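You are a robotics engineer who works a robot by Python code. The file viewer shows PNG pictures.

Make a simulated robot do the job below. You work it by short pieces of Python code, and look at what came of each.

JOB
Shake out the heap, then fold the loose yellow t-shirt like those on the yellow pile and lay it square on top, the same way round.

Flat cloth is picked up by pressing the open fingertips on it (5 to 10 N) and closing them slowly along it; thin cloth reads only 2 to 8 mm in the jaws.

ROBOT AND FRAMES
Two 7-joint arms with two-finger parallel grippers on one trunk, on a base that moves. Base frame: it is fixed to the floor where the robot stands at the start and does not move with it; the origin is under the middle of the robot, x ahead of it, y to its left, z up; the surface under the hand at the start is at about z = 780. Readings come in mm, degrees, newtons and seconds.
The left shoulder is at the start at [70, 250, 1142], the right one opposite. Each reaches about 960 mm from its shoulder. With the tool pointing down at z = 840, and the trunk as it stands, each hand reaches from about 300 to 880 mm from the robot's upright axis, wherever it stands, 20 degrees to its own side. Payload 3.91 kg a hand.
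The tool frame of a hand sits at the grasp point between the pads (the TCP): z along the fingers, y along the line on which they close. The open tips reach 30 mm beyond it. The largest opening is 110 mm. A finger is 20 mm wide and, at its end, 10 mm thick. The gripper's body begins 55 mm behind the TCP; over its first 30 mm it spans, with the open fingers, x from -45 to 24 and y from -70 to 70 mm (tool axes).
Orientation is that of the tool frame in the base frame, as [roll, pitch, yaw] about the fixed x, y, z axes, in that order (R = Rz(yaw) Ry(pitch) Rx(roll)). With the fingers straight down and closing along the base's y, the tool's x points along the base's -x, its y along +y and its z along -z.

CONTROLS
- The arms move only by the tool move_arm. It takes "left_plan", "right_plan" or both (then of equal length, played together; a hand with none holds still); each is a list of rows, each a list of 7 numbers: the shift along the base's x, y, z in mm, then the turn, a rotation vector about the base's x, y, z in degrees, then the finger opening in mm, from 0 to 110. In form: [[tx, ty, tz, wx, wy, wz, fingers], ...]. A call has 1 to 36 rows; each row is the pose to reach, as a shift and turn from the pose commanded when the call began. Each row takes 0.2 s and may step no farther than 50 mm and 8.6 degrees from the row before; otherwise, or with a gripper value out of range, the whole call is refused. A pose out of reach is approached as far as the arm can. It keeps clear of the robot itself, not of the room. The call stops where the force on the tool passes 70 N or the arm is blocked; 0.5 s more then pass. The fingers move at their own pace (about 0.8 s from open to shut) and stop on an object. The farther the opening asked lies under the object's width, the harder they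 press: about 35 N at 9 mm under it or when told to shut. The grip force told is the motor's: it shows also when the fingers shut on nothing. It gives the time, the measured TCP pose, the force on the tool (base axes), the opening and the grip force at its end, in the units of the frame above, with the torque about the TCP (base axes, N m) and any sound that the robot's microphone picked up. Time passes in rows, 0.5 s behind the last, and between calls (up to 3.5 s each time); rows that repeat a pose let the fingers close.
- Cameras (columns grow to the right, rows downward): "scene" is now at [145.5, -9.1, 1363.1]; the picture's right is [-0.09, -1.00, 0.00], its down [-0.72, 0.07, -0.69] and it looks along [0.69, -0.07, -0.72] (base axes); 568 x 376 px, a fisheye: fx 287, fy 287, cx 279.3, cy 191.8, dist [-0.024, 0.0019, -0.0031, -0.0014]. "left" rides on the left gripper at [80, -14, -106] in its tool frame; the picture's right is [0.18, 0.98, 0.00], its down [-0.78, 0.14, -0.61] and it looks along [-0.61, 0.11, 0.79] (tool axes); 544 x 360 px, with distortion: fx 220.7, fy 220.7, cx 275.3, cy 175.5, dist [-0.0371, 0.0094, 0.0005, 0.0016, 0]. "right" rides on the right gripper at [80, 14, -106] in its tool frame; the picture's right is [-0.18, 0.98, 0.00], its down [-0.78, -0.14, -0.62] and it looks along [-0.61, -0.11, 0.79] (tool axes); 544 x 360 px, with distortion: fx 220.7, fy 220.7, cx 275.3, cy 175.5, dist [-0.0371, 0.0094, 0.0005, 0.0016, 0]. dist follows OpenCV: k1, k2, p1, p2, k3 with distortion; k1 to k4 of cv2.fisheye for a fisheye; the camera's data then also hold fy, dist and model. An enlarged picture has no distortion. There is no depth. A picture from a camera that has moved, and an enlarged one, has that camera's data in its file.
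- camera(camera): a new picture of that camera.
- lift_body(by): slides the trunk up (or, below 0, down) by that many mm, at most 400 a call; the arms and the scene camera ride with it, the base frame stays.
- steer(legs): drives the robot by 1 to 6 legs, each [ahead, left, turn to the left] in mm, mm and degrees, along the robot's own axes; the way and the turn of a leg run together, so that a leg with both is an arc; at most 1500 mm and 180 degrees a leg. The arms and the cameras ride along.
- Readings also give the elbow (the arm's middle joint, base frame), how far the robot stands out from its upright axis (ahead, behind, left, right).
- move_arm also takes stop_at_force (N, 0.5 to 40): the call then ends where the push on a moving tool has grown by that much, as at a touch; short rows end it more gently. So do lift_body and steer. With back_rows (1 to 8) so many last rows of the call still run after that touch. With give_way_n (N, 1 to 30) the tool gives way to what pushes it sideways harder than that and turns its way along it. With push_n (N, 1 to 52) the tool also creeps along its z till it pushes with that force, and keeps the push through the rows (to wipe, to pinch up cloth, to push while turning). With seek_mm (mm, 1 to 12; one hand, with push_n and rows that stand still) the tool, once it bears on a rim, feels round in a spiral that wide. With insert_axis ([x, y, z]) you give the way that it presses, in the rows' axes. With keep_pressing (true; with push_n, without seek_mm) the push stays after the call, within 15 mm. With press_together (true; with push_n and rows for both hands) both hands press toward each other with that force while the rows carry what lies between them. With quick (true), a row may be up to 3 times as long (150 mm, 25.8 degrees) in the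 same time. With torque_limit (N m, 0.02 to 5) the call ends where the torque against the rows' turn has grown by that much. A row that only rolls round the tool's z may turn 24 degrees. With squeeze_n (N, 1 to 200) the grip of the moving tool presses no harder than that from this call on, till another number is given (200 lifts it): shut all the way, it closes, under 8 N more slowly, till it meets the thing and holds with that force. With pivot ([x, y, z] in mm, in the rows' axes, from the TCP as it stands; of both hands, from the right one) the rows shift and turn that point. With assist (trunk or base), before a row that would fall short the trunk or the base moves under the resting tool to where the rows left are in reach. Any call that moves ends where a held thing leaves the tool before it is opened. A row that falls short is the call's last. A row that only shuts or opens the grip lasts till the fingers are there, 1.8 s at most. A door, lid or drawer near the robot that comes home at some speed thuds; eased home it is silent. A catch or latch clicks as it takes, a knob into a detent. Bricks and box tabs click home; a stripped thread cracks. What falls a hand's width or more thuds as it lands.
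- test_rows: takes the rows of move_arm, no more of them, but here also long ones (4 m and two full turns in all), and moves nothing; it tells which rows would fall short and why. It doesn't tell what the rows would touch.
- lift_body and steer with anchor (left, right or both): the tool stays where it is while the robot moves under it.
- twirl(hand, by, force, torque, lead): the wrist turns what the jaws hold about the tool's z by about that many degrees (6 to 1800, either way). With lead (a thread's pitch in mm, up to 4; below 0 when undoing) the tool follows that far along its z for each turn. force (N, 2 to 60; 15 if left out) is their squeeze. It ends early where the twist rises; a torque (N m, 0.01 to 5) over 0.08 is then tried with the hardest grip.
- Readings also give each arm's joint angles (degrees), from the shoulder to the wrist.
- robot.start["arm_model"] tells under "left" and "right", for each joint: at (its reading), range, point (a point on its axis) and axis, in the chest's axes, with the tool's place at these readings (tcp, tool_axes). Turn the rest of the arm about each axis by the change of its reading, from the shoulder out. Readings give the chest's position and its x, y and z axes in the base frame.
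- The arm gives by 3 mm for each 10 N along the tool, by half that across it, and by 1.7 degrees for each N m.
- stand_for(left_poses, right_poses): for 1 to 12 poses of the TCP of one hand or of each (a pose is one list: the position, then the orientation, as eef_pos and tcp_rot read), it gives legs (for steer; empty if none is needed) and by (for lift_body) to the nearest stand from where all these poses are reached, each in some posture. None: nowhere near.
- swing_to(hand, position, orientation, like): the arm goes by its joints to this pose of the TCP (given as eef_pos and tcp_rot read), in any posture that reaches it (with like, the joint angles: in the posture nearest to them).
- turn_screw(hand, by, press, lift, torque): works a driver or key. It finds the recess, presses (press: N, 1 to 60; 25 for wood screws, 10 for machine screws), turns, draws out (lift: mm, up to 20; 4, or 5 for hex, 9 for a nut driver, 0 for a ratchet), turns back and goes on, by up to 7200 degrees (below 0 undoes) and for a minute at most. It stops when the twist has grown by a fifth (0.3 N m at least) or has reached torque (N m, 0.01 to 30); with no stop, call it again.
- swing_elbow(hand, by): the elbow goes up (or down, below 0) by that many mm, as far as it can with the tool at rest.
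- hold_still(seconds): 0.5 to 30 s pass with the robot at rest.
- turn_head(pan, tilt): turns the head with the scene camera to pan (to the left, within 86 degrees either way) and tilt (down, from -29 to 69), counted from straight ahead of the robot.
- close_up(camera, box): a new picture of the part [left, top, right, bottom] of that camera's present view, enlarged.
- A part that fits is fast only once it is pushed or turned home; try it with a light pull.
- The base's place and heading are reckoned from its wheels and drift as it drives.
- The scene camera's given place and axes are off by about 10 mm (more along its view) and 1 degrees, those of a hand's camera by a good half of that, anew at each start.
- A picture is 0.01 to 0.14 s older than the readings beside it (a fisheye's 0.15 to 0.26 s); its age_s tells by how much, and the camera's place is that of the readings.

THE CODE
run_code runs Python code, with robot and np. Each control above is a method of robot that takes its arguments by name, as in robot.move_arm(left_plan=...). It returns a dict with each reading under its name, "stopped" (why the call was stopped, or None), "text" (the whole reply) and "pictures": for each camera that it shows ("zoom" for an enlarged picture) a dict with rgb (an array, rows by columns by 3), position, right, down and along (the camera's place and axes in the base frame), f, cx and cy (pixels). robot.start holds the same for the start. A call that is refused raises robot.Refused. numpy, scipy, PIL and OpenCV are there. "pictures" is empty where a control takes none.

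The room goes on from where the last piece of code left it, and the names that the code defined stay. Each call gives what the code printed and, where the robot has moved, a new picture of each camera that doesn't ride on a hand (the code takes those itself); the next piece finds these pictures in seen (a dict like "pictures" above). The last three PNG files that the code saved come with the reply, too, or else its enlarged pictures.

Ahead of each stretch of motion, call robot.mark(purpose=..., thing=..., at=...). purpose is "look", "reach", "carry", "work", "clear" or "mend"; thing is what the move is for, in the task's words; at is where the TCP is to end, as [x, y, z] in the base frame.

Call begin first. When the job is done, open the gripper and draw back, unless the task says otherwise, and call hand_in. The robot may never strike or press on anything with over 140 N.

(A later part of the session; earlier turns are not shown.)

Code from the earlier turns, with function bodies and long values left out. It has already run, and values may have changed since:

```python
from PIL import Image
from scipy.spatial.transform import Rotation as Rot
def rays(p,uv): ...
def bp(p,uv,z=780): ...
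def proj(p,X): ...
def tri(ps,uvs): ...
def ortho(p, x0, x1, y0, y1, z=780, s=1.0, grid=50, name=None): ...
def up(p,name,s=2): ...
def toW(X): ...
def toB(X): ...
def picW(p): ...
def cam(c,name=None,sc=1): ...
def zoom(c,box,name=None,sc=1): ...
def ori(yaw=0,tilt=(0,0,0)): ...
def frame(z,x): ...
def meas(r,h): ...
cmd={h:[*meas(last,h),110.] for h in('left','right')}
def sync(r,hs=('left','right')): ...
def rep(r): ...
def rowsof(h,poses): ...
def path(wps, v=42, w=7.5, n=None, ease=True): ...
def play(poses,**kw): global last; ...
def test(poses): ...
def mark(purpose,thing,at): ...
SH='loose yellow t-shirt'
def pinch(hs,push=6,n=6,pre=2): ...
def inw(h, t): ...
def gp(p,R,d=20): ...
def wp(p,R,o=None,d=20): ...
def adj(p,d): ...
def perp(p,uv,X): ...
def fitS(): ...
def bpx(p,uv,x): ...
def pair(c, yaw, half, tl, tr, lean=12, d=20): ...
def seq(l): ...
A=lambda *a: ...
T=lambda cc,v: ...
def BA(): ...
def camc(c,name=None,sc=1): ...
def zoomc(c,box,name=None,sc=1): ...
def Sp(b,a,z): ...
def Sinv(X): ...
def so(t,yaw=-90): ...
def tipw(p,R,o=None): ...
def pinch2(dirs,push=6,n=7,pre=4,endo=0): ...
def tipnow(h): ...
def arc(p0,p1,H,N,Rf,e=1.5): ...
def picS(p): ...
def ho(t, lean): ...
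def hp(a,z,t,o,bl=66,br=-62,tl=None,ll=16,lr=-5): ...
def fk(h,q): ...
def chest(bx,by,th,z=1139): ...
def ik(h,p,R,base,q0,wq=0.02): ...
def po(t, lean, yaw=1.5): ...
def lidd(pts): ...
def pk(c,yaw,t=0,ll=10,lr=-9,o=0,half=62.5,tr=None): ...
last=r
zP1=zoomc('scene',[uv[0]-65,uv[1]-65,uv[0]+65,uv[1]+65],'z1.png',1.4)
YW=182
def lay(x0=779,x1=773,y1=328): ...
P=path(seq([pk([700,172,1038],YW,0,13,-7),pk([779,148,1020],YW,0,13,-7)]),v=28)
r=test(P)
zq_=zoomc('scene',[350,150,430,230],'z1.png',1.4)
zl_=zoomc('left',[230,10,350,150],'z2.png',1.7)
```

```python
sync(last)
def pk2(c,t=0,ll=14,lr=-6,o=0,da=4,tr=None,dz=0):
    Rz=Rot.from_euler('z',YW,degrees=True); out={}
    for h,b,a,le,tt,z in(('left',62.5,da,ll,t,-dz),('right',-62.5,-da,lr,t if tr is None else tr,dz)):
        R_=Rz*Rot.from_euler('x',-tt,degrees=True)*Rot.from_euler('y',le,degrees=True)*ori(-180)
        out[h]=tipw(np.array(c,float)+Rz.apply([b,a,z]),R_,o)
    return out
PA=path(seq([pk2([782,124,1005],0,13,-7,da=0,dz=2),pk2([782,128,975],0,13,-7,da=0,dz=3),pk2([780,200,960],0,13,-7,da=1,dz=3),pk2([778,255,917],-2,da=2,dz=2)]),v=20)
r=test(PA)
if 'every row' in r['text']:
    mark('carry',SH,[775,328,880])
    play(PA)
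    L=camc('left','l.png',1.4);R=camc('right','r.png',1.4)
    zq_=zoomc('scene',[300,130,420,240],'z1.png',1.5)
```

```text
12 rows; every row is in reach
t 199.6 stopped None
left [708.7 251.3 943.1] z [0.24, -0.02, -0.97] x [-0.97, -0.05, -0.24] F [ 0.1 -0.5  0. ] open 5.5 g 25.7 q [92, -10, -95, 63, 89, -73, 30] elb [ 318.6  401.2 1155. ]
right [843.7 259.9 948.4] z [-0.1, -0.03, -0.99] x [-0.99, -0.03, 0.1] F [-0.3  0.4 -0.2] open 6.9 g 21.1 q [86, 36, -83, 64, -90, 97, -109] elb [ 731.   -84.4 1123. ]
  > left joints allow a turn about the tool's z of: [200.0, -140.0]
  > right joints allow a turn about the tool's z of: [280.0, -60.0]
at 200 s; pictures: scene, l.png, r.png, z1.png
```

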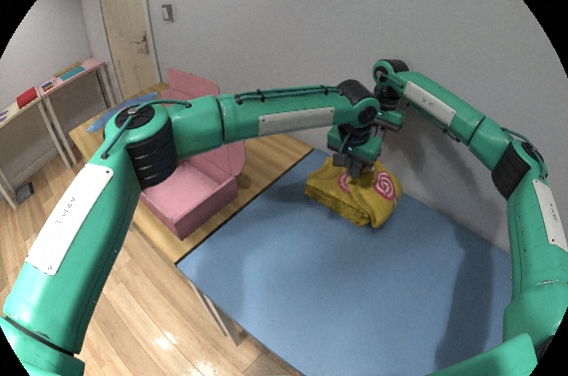

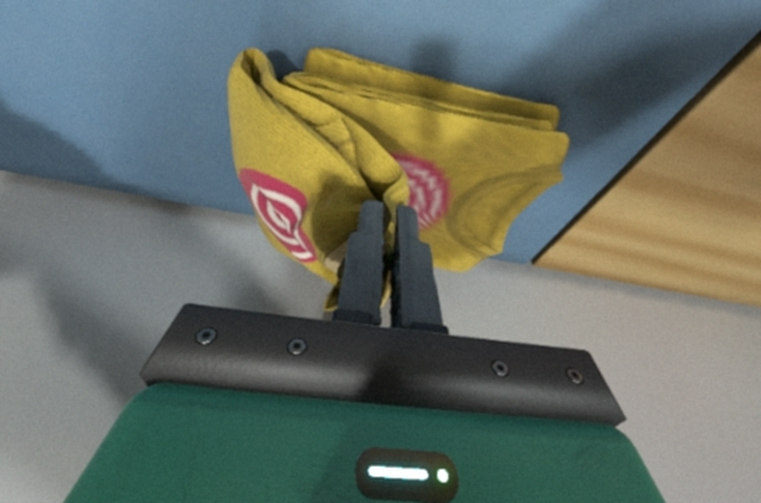

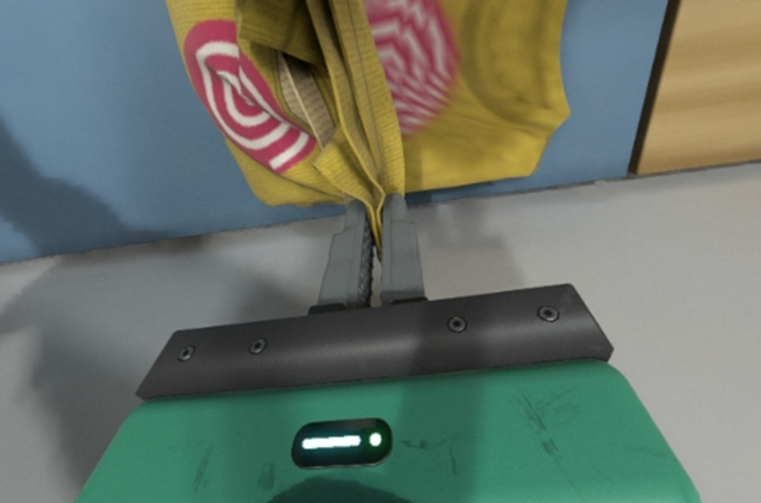

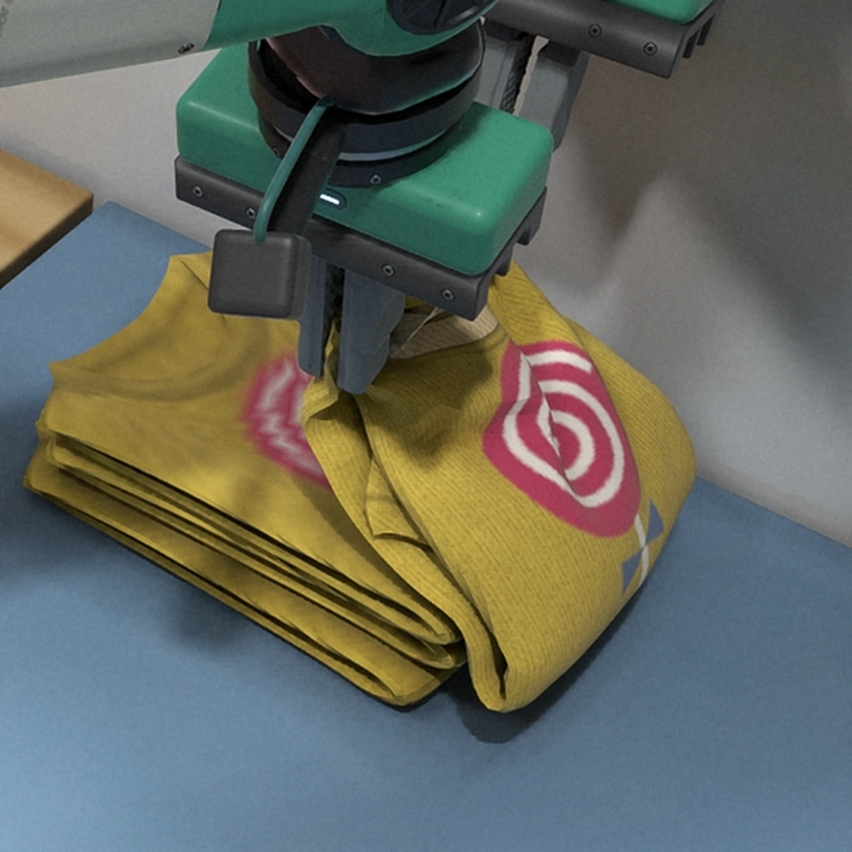

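```python
PB=path(seq([pk2([776,297,877],-3,da=3,dz=1),pk2([775,324,853],-4,tr=-6)]),v=16)
r=test(PB)
if 'every row' in r['text']:
    play(PB)
    L=camc('left','l.png',1.4);R=camc('right')
    zq_=zoomc('scene',[295,125,415,235],'z1.png',1.5)
    Image.fromarray(np.hstack([ortho(p,660,900,130,420,z=842,s=1.8,grid=20) for p in(zq_,L,R)])).save('o1.png')
```

```text
8 rows; every row is in reach
t 201.8 stopped None
left [706.  318.  882.2] z [0.24, -0.06, -0.97] x [-0.97, -0.06, -0.24] F [-0.1 -1.6  2.9] open 5.7 g 25.2 q [87, -5, -97, 58, 89, -68, 22] elb [ 301.6  424.  1115.9]
right [839.9 332.2 885.2] z [-0.1, -0.1, -0.99] x [-0.99, -0.02, 0.1] F [ 0.2 -2.4  5. ] open 7.2 g 21.6 q [84, 20, -86, 42, -93, 95, -114] elb [ 691.1   18.1 1098. ]
  > left joints allow a turn about the tool's z of: [190.0, -150.0]
  > right joints allow a turn about the tool's z of: [280.0, -50.0]
at 202 s; pictures: scene, l.png, z1.png, o1.png
```

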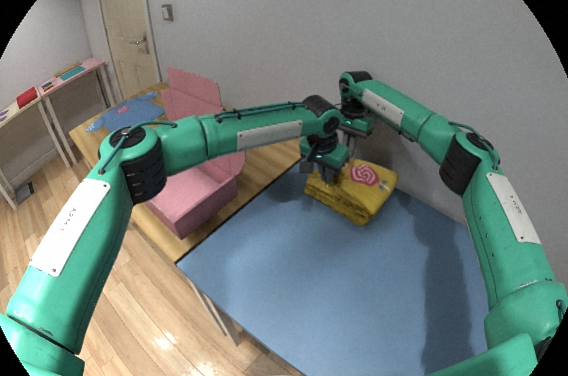

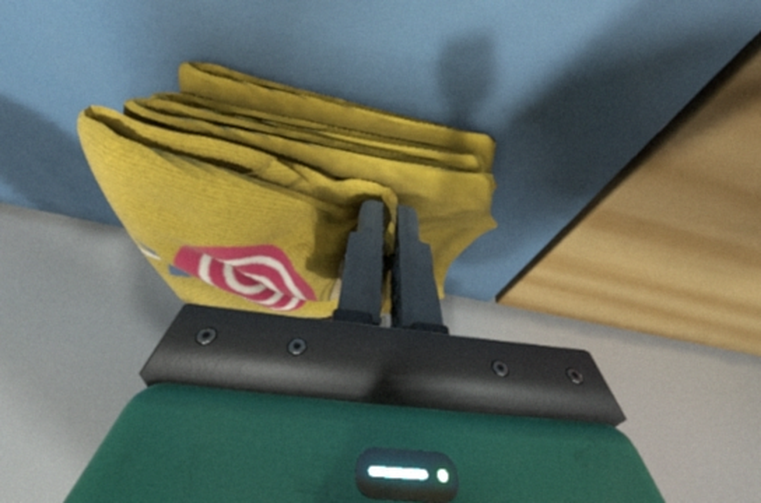

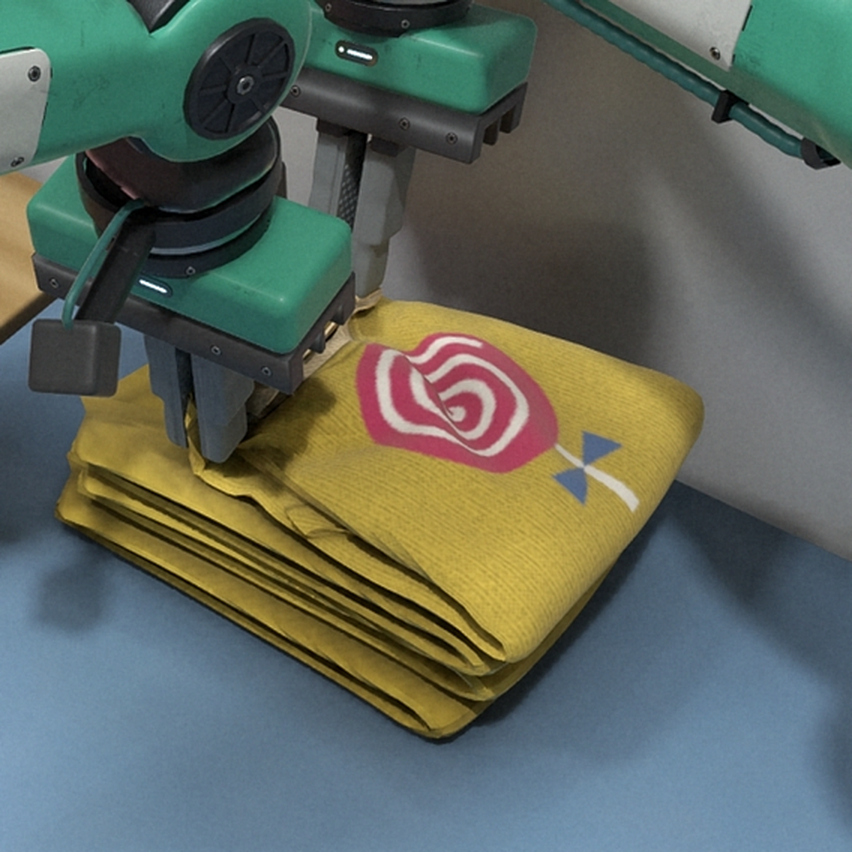

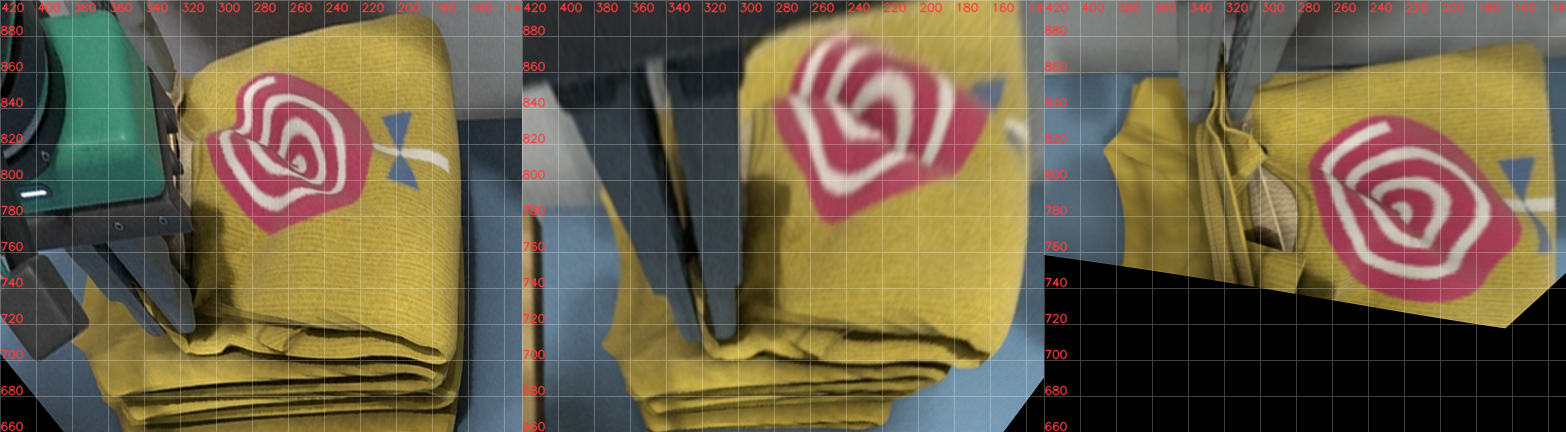

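```python
PB=path(seq([pk2([775,326,861],-4,tr=-6),pk2([774,336,860],-4,tr=-6)]),v=6,ease=False)
r=test(PB)
if 'every row' in r['text']:
    mark('carry',SH,[774,336,890])
    play(PB)
    L=camc('left','l.png',1.4);R=camc('right','r.png',1.4)
    zq_=zoomc('scene',[295,125,415,235],'z1.png',1.5)
```

```text
4 rows; every row is in reach
t 203.4 stopped None
left [705.7 331.3 888.2] z [0.24, -0.06, -0.97] x [-0.97, -0.06, -0.24] F [ 0.2 -0.5  0.4] open 5.5 g 24.8 q [87, -4, -96, 58, 90, -69, 20] elb [ 298.2  429.3 1118. ]
right [839.7 345.6 890.5] z [-0.1, -0.1, -0.99] x [-0.99, -0.02, 0.1] F [-0.2 -0.3  1.1] open 6.9 g 21.3 q [84, 18, -86, 38, -93, 95, -116] elb [ 684.3   32.7 1102. ]
  > left joints allow a turn about the tool's z of: [190.0, -150.0]
  > right joints allow a turn about the tool's z of: [290.0, -50.0]
at 204 s; pictures: scene, l.png, r.png, z1.png
```

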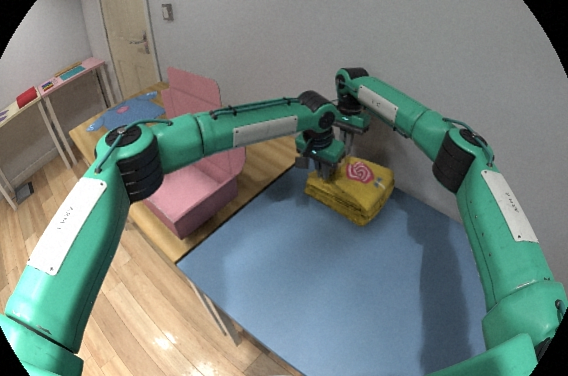

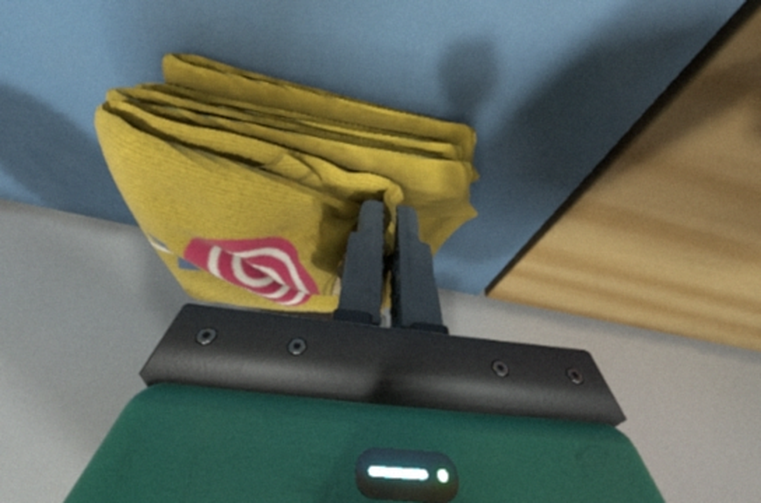

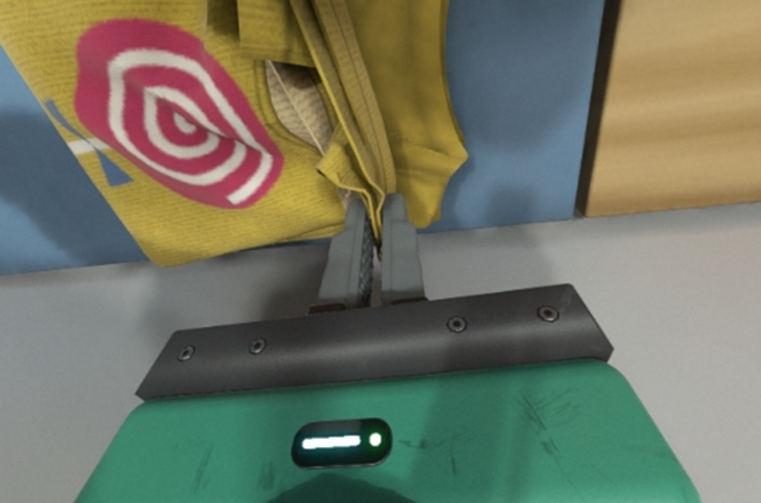

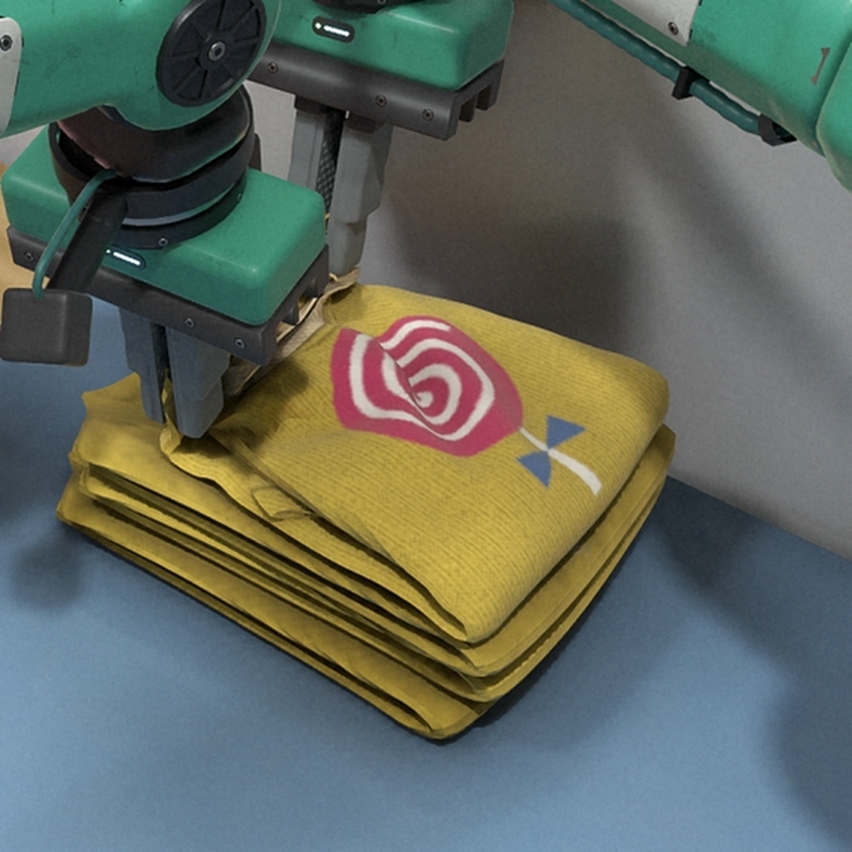

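```python
W_=[pk2([774,336+dy,z],t,o=o,tr=tr) for dy,z,t,tr,o in((2,861,-4,-6,14),(10,862,-3,-5,27),(19,863,0,-2,36),(30,864,3,2,36),(41,864,6,6,36),(52,866,9,9,36),(58,880,11,11,36),(54,910,11,11,36),(35,945,8,8,36),(10,965,5,5,36))]
P=seq(W_)
r=test(P)
if 'every row' in r['text']:
    mark('clear',SH,[774,346,995])
    play(P)
    L=camc('left','l.png',1.4);R=camc('right','r.png',1.4)
    zq_=zoomc('scene',[295,135,405,235],'z1.png',1.6)
```

```text
10 rows; every row is in reach
t 206.8 stopped None
left [705.7 336.3 993.9] z [0.24, 0.09, -0.97] x [-0.97, -0.02, -0.24] F [-0.  -0.4 -0.2] open 35.5 g 0.1 q [97, -6, -96, 60, 89, -77, 23] elb [ 300.7  421.5 1191.1]
right [839. 349. 995.] z [-0.1, 0.08, -0.99] x [-0.99, -0.04, 0.1] F [ 0.3  0.5 -0.5] open 35.9 g 0.1 q [90, 25, -80, 49, -90, 94, -112] elb [ 705.9   -7.9 1144.2]
  > left joints allow a turn about the tool's z of: [190.0, -150.0]
  > right joints allow a turn about the tool's z of: [280.0, -50.0]
at 207 s; pictures: scene, l.png, r.png, z1.png
```

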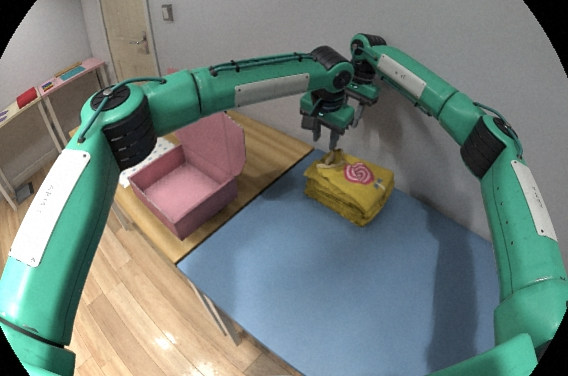

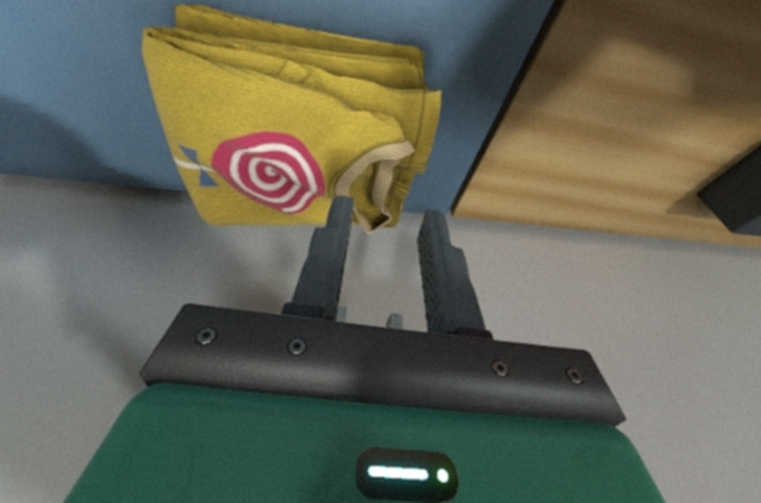

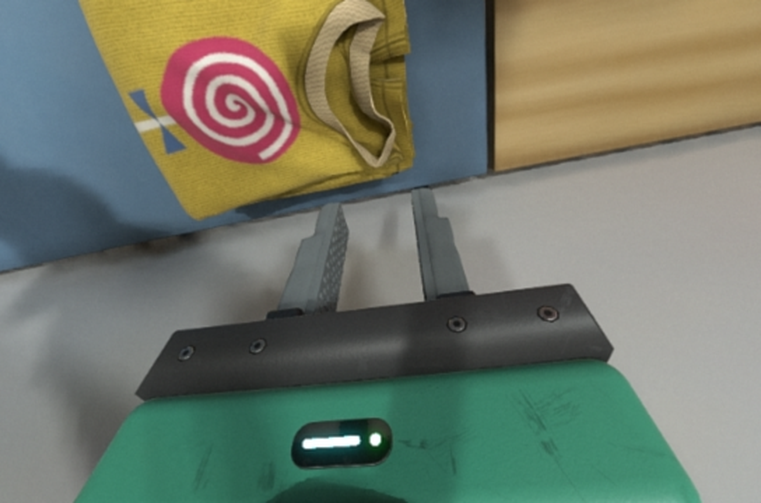

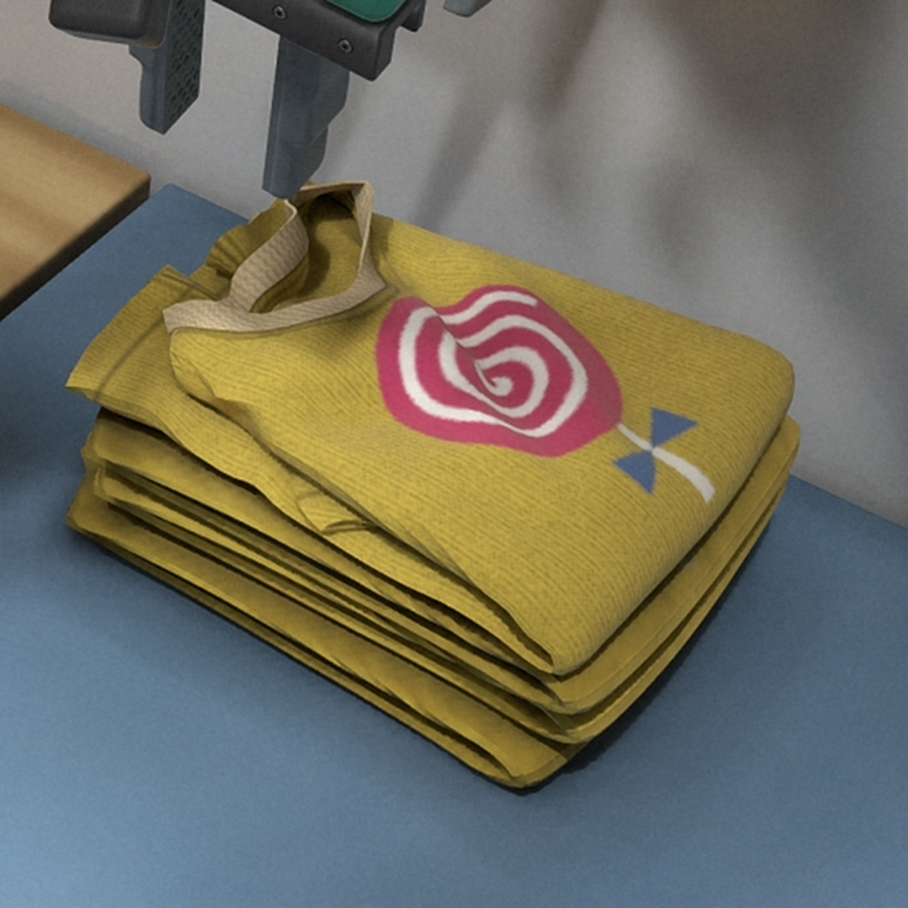

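```python
zl_=zoomc('left',[90,0,330,180],'z2.png',1.9)
zr_=zoomc('right',[60,0,310,170],'z3.png',1.9)
Image.fromarray(np.hstack([ortho(p,660,900,140,420,z=855,s=2,grid=20) for p in(L,R)])).save('o1.png')
```

```text
at 207 s; pictures: z2.png, z3.png, o1.png
```

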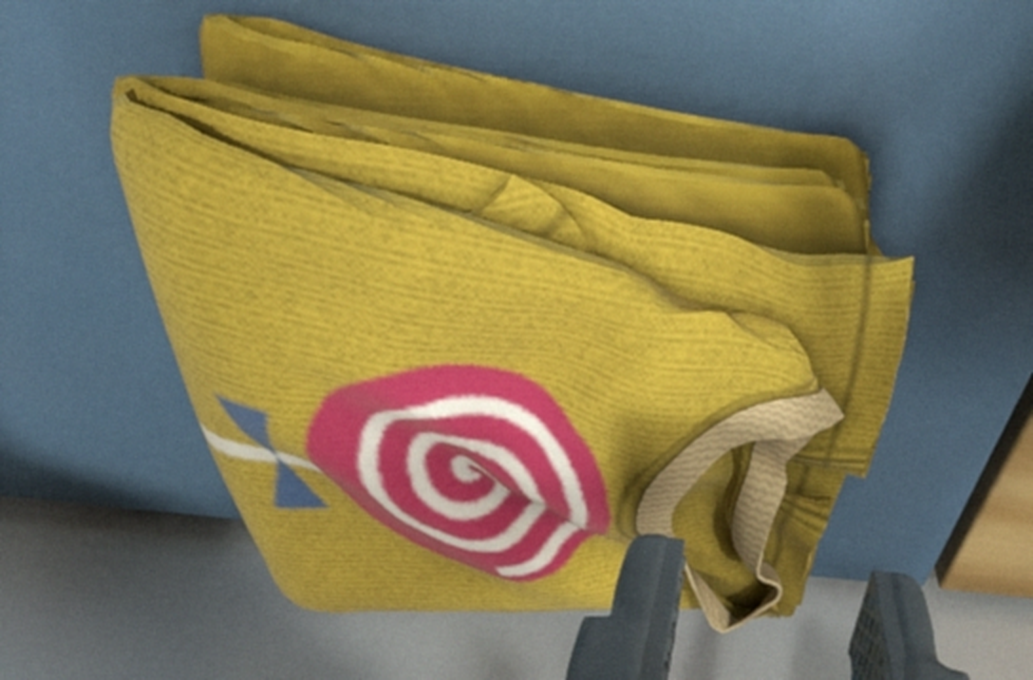

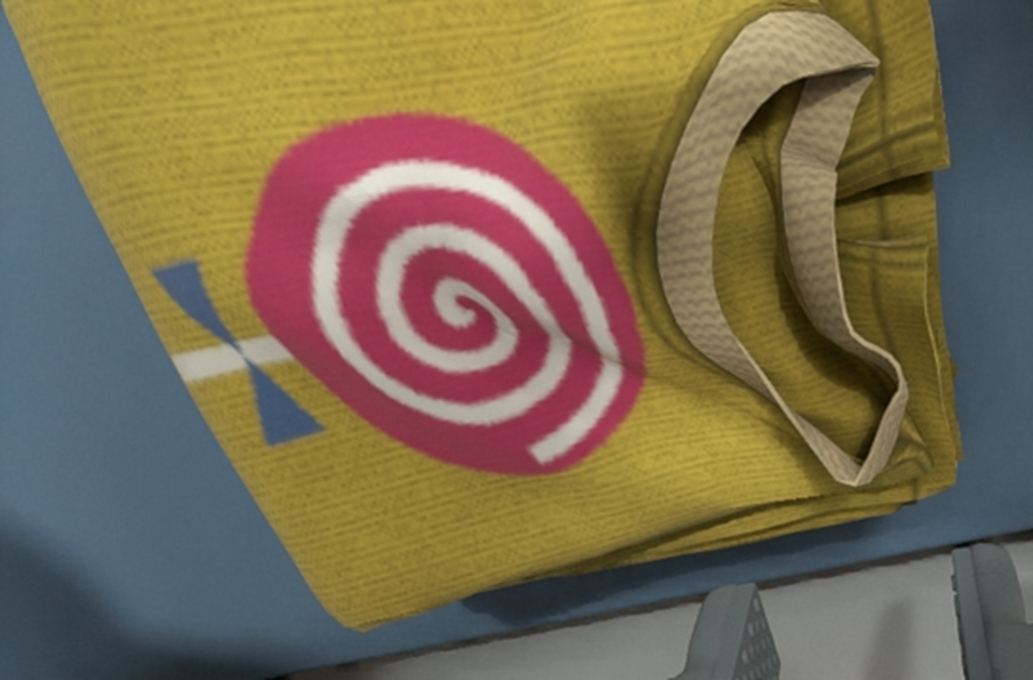

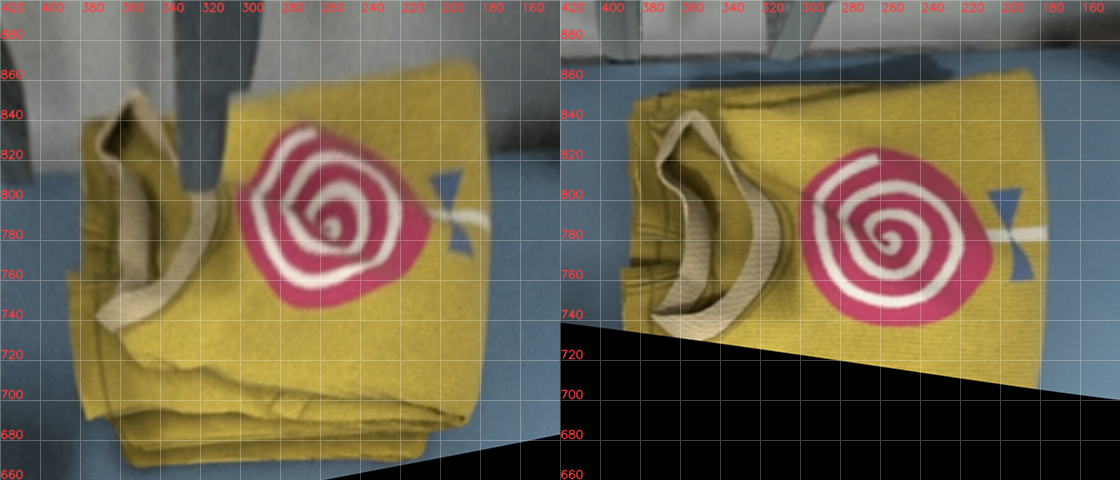

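```python
pts={'spiral':((498,383),(466,467),(457,303)),'bow':((652,452),(277,457),(243,353)),'near collar tip':((163,314),(843,418),(877,66)),'far collar tip':((370,183),(724,630),(856,484)),
'spiral end':((533,302),(499,572),(536,457)),'print left':((378,335),(605,500),(640,330)),'crease':((440,320),(560,515),(565,338)),'hem notch':((168,268),(866,476),(948,165))}
for k,(a,b,c_) in pts.items():
    print(k,tri([zq_,zl_,zr_],[A(*a)/1.6,A(*b)/1.9,A(*c_)/1.9]),tri([zl_,zr_],[A(*b)/1.9,A(*c_)/1.9])[0])
for k,a,b in(('hem corner',(66,386),(914,257)),('near fold top',(553,668),(128,95)),('near shoulder',(215,400),(725,312)),('pile shoulder',(95,455),(860,215))):
    print(k,tri([zq_,zl_],[A(*a)/1.6,A(*b)/1.9]))
```

```text
spiral (array([777.6, 259.3, 866.9]), [1.7, 2.6, 1.2]) [778.9 257.4 862.1]
bow (array([781.3, 203.3, 868.8]), [0.7, 1.2, 0.7]) [781.9 202.1 866.7]
near collar tip (array([743.1, 374.3, 855.6]), [1.7, 1.6, 0.5]) [743.6 373.8 853.9]
far collar tip (array([840.3, 352.3, 869.3]), [2.4, 2.8, 1.1]) [842.  352.4 864.4]
spiral end (array([816.4, 268.5, 874. ]), [1.7, 2.3, 1.0]) [818.5 266.7 869.6]
print left (array([788.7, 304.4, 857.5]), [7.3, 3.7, 4.5]) [793.  300.7 853. ]
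crease (array([787.9, 287.8, 872.7]), [2.6, 2.5, 2.8]) [790.2 285.5 867.3]
hem notch (array([765.9, 389.3, 854.4]), [1.5, 2.0, 0.6]) [766.5 389.3 851.5]
hem corner (array([689.4, 377.9, 855.7]), [1.1, 1.1])
near fold top (array([692.7, 186.4, 850.5]), [0.4, 0.4])
near shoulder (array([708.9, 329.4, 865.9]), [0.7, 0.7])
pile shoulder (array([694.4, 366.7, 825.2]), [0.4, 0.4])
at 207 s; pictures: none, as the robot has not moved
```

```python
sync(last)
def two(pl,pr,ll=24,lr=-3,t=0,o=0): return {'left':tipw(pl,po(t,ll,2),o),'right':tipw(pr,po(t,lr,2),o)}
P1=path(seq([two([735,310,905],[838,318,905],20,-4,o=8),two([746,308,861],[839,316,863])]),v=25)
c0={h:list(cmd[h]) for h in cmd}
for h in P1: cmd[h]=list(P1[h][-1])
P2=path(seq([two([726,322,859],[843,344,860]),two([706,338,859],[848,370,859]),two([698,342,880],[848,376,882]),two([695,335,940],[842,360,940],16,-4,o=20)]),v=10,ease=False)
cmd.update(c0)
P={h:P1[h]+P2[h] for h in P1}
r=test(P)
if 'every row' in r['text']:
    mark('work',SH,[772,355,890])
    play(P)
    L=camc('left');R=camc('right')
    zq_=zoomc('scene',[295,135,405,235],'z1.png',1.6)
    zl_=zoomc('left',[70,0,340,200],'z2.png',1.9)
    zr_=zoomc('right',[40,0,330,190],'z3.png',1.9)
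```

```text
21 rows; every row is in reach
t 211.6 stopped None
left [686.1 335.1 968.6] z [0.28, 0.01, -0.96] x [-0.96, -0.04, -0.28] F [ 0.1 -0.2  0. ] open 20.0 g 0.1 q [95, 0, -95, 68, 89, -72, 26] elb [ 277.7  451.9 1173. ]
right [844.4 360.1 969.8] z [-0.07, -0.0, -1.0] x [-1.0, -0.03, 0.07] F [-0.1  0.2  0.1] open 20.2 g 0.0 q [90, 20, -83, 41, -92, 95, -114] elb [ 690.2   24.3 1139. ]
  > left joints allow a turn about the tool's z of: [190.0, -140.0]
  > right joints allow a turn about the tool's z of: [280.0, -50.0]
at 212 s; pictures: scene, z1.png, z2.png, z3.png
```

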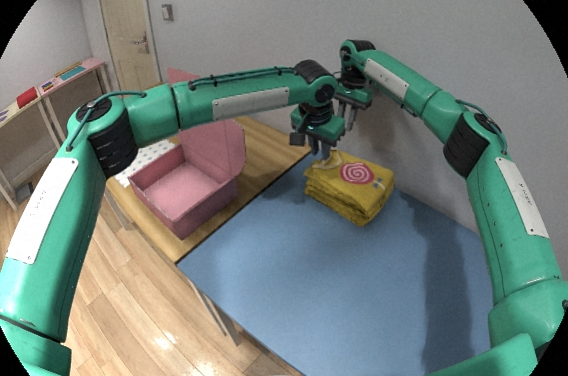

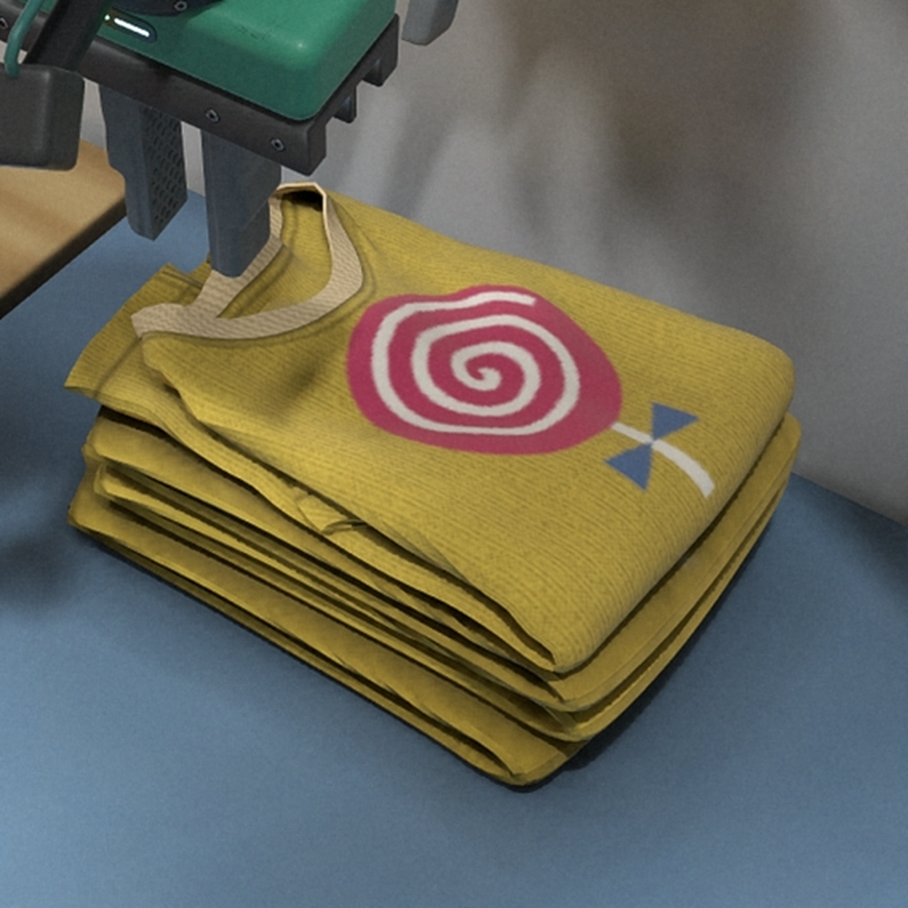

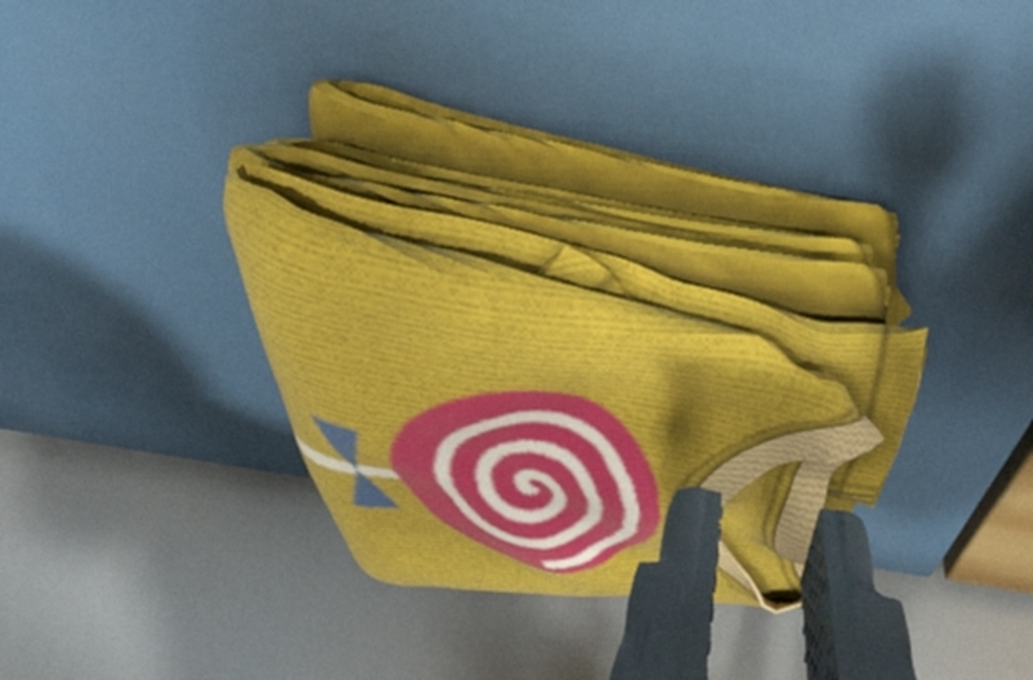

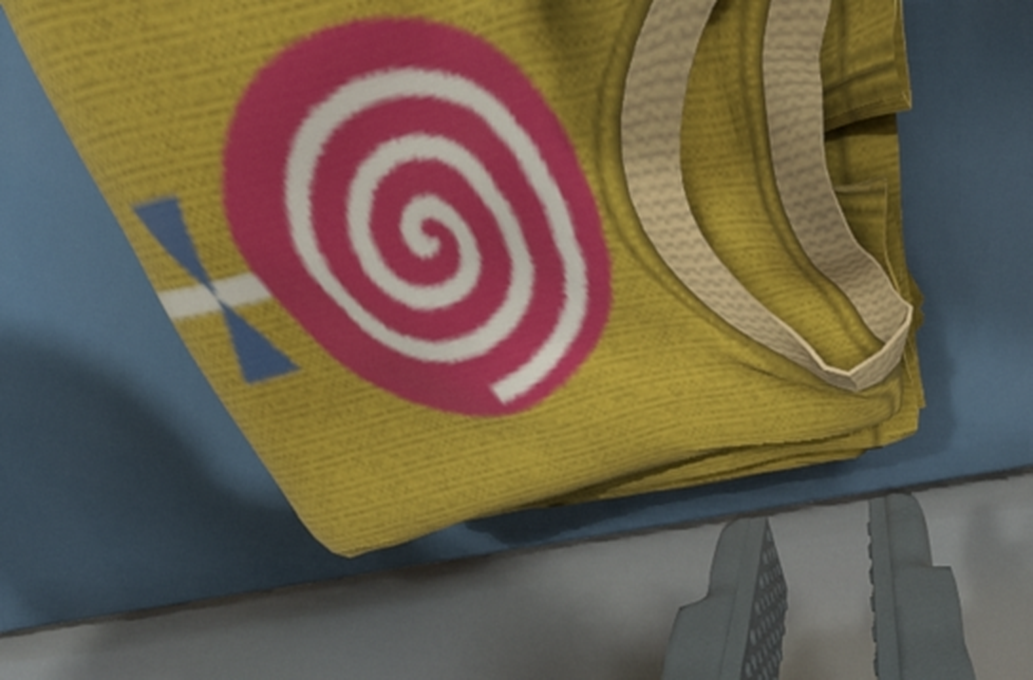

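```python
sync(last)
P=path({'left':[([620,310,1040],ori(15),60),([400,300,1100],ori(35),110)],'right':[([810,280,1040],ori(10),60),([600,-80,1090],ori(30),110)]})
r=test(P)
if 'every row' in r['text']:
    mark('clear',SH,[400,300,1100])
    play(P)
    zE=zoomc('scene',[295,135,405,235],'z1.png',1.6)
    ortho(zE,660,900,140,420,z=858,s=3,grid=20,name='o1.png')
    zE2=zoomc('scene',[100,60,420,300],'z2.png',1.5)
```

```text
14 rows; every row is in reach
t 215.4 stopped None
left [ 400.   299.8 1100.4] z [-0.01, -0.0, -1.0] x [-0.82, -0.57, 0.01] F [-0.3  0.1 -0.4] open 108.2 g 0.0 q [111, 26, -89, 114, 112, -92, 78] elb [ 113.2  536.1 1275. ]
right [ 599.1  -79.7 1090.1] z [-0.0, -0.01, -1.0] x [-0.86, -0.5, 0.01] F [-0.2  0.5  0.2] open 107.5 g 0.1 q [99, 88, -68, 140, -66, 109, -109] elb [ 647.3 -423.6 1154.1]
  > left joints allow a turn about the tool's z of: [250.0, -130.0]
  > right joints allow a turn about the tool's z of: [280.0, -60.0]
at 215 s; pictures: scene, z1.png, o1.png, z2.png
```

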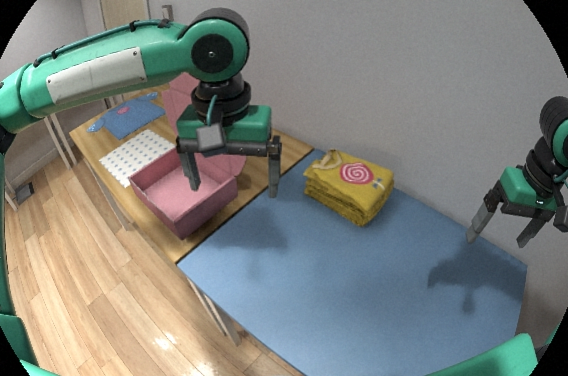

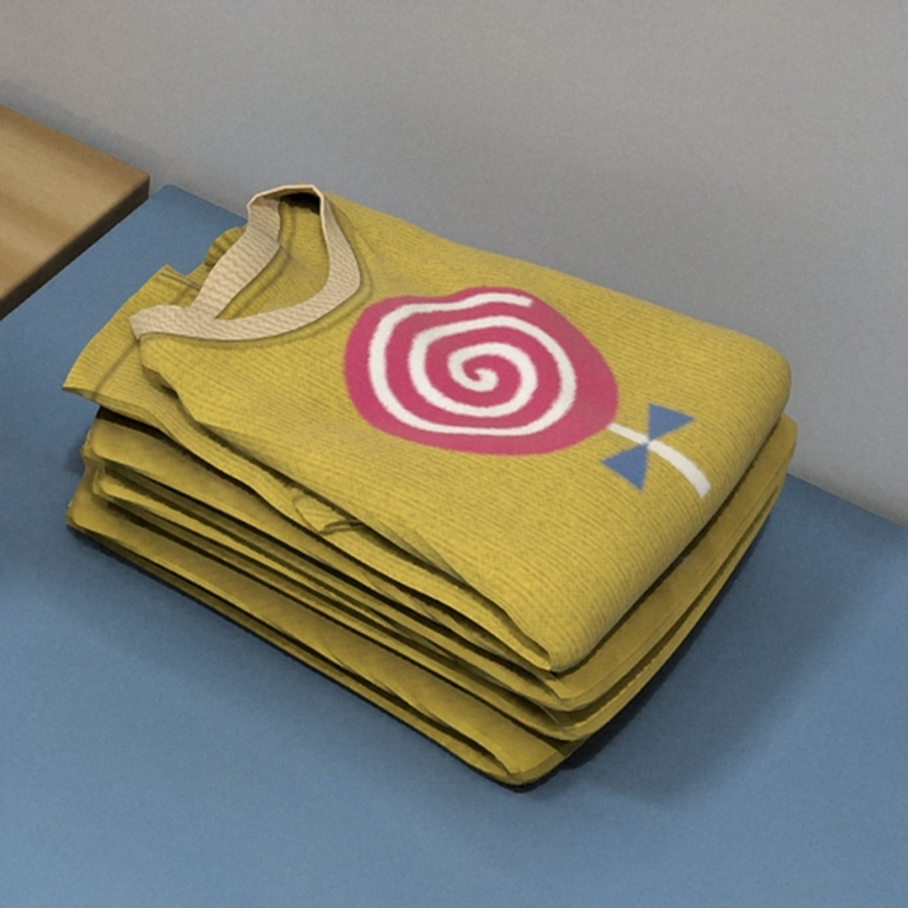

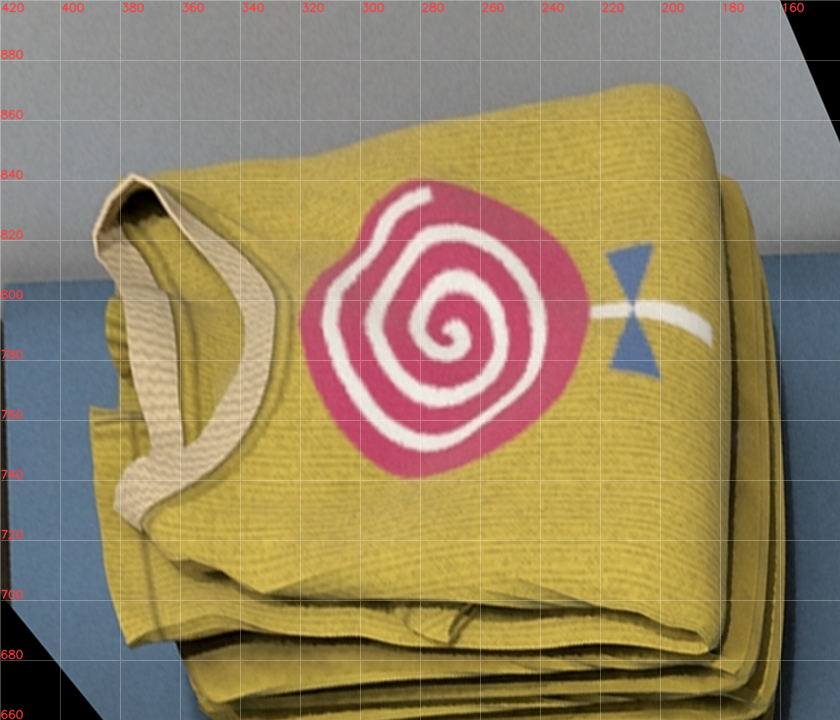

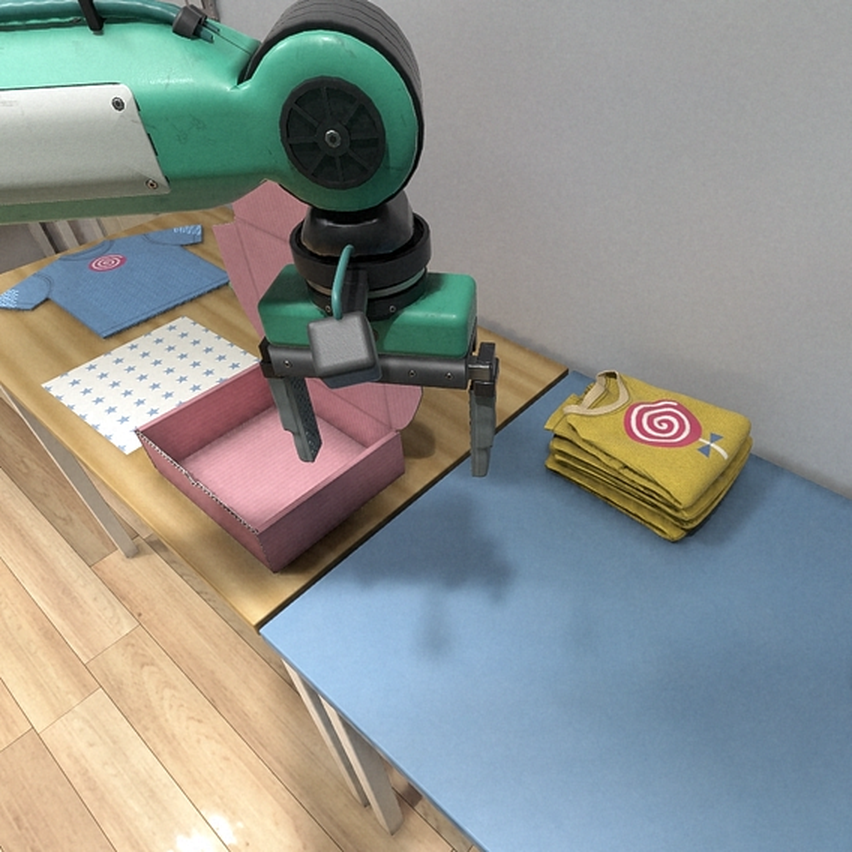

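Request:
hand_in()

```text
Handed in.
```

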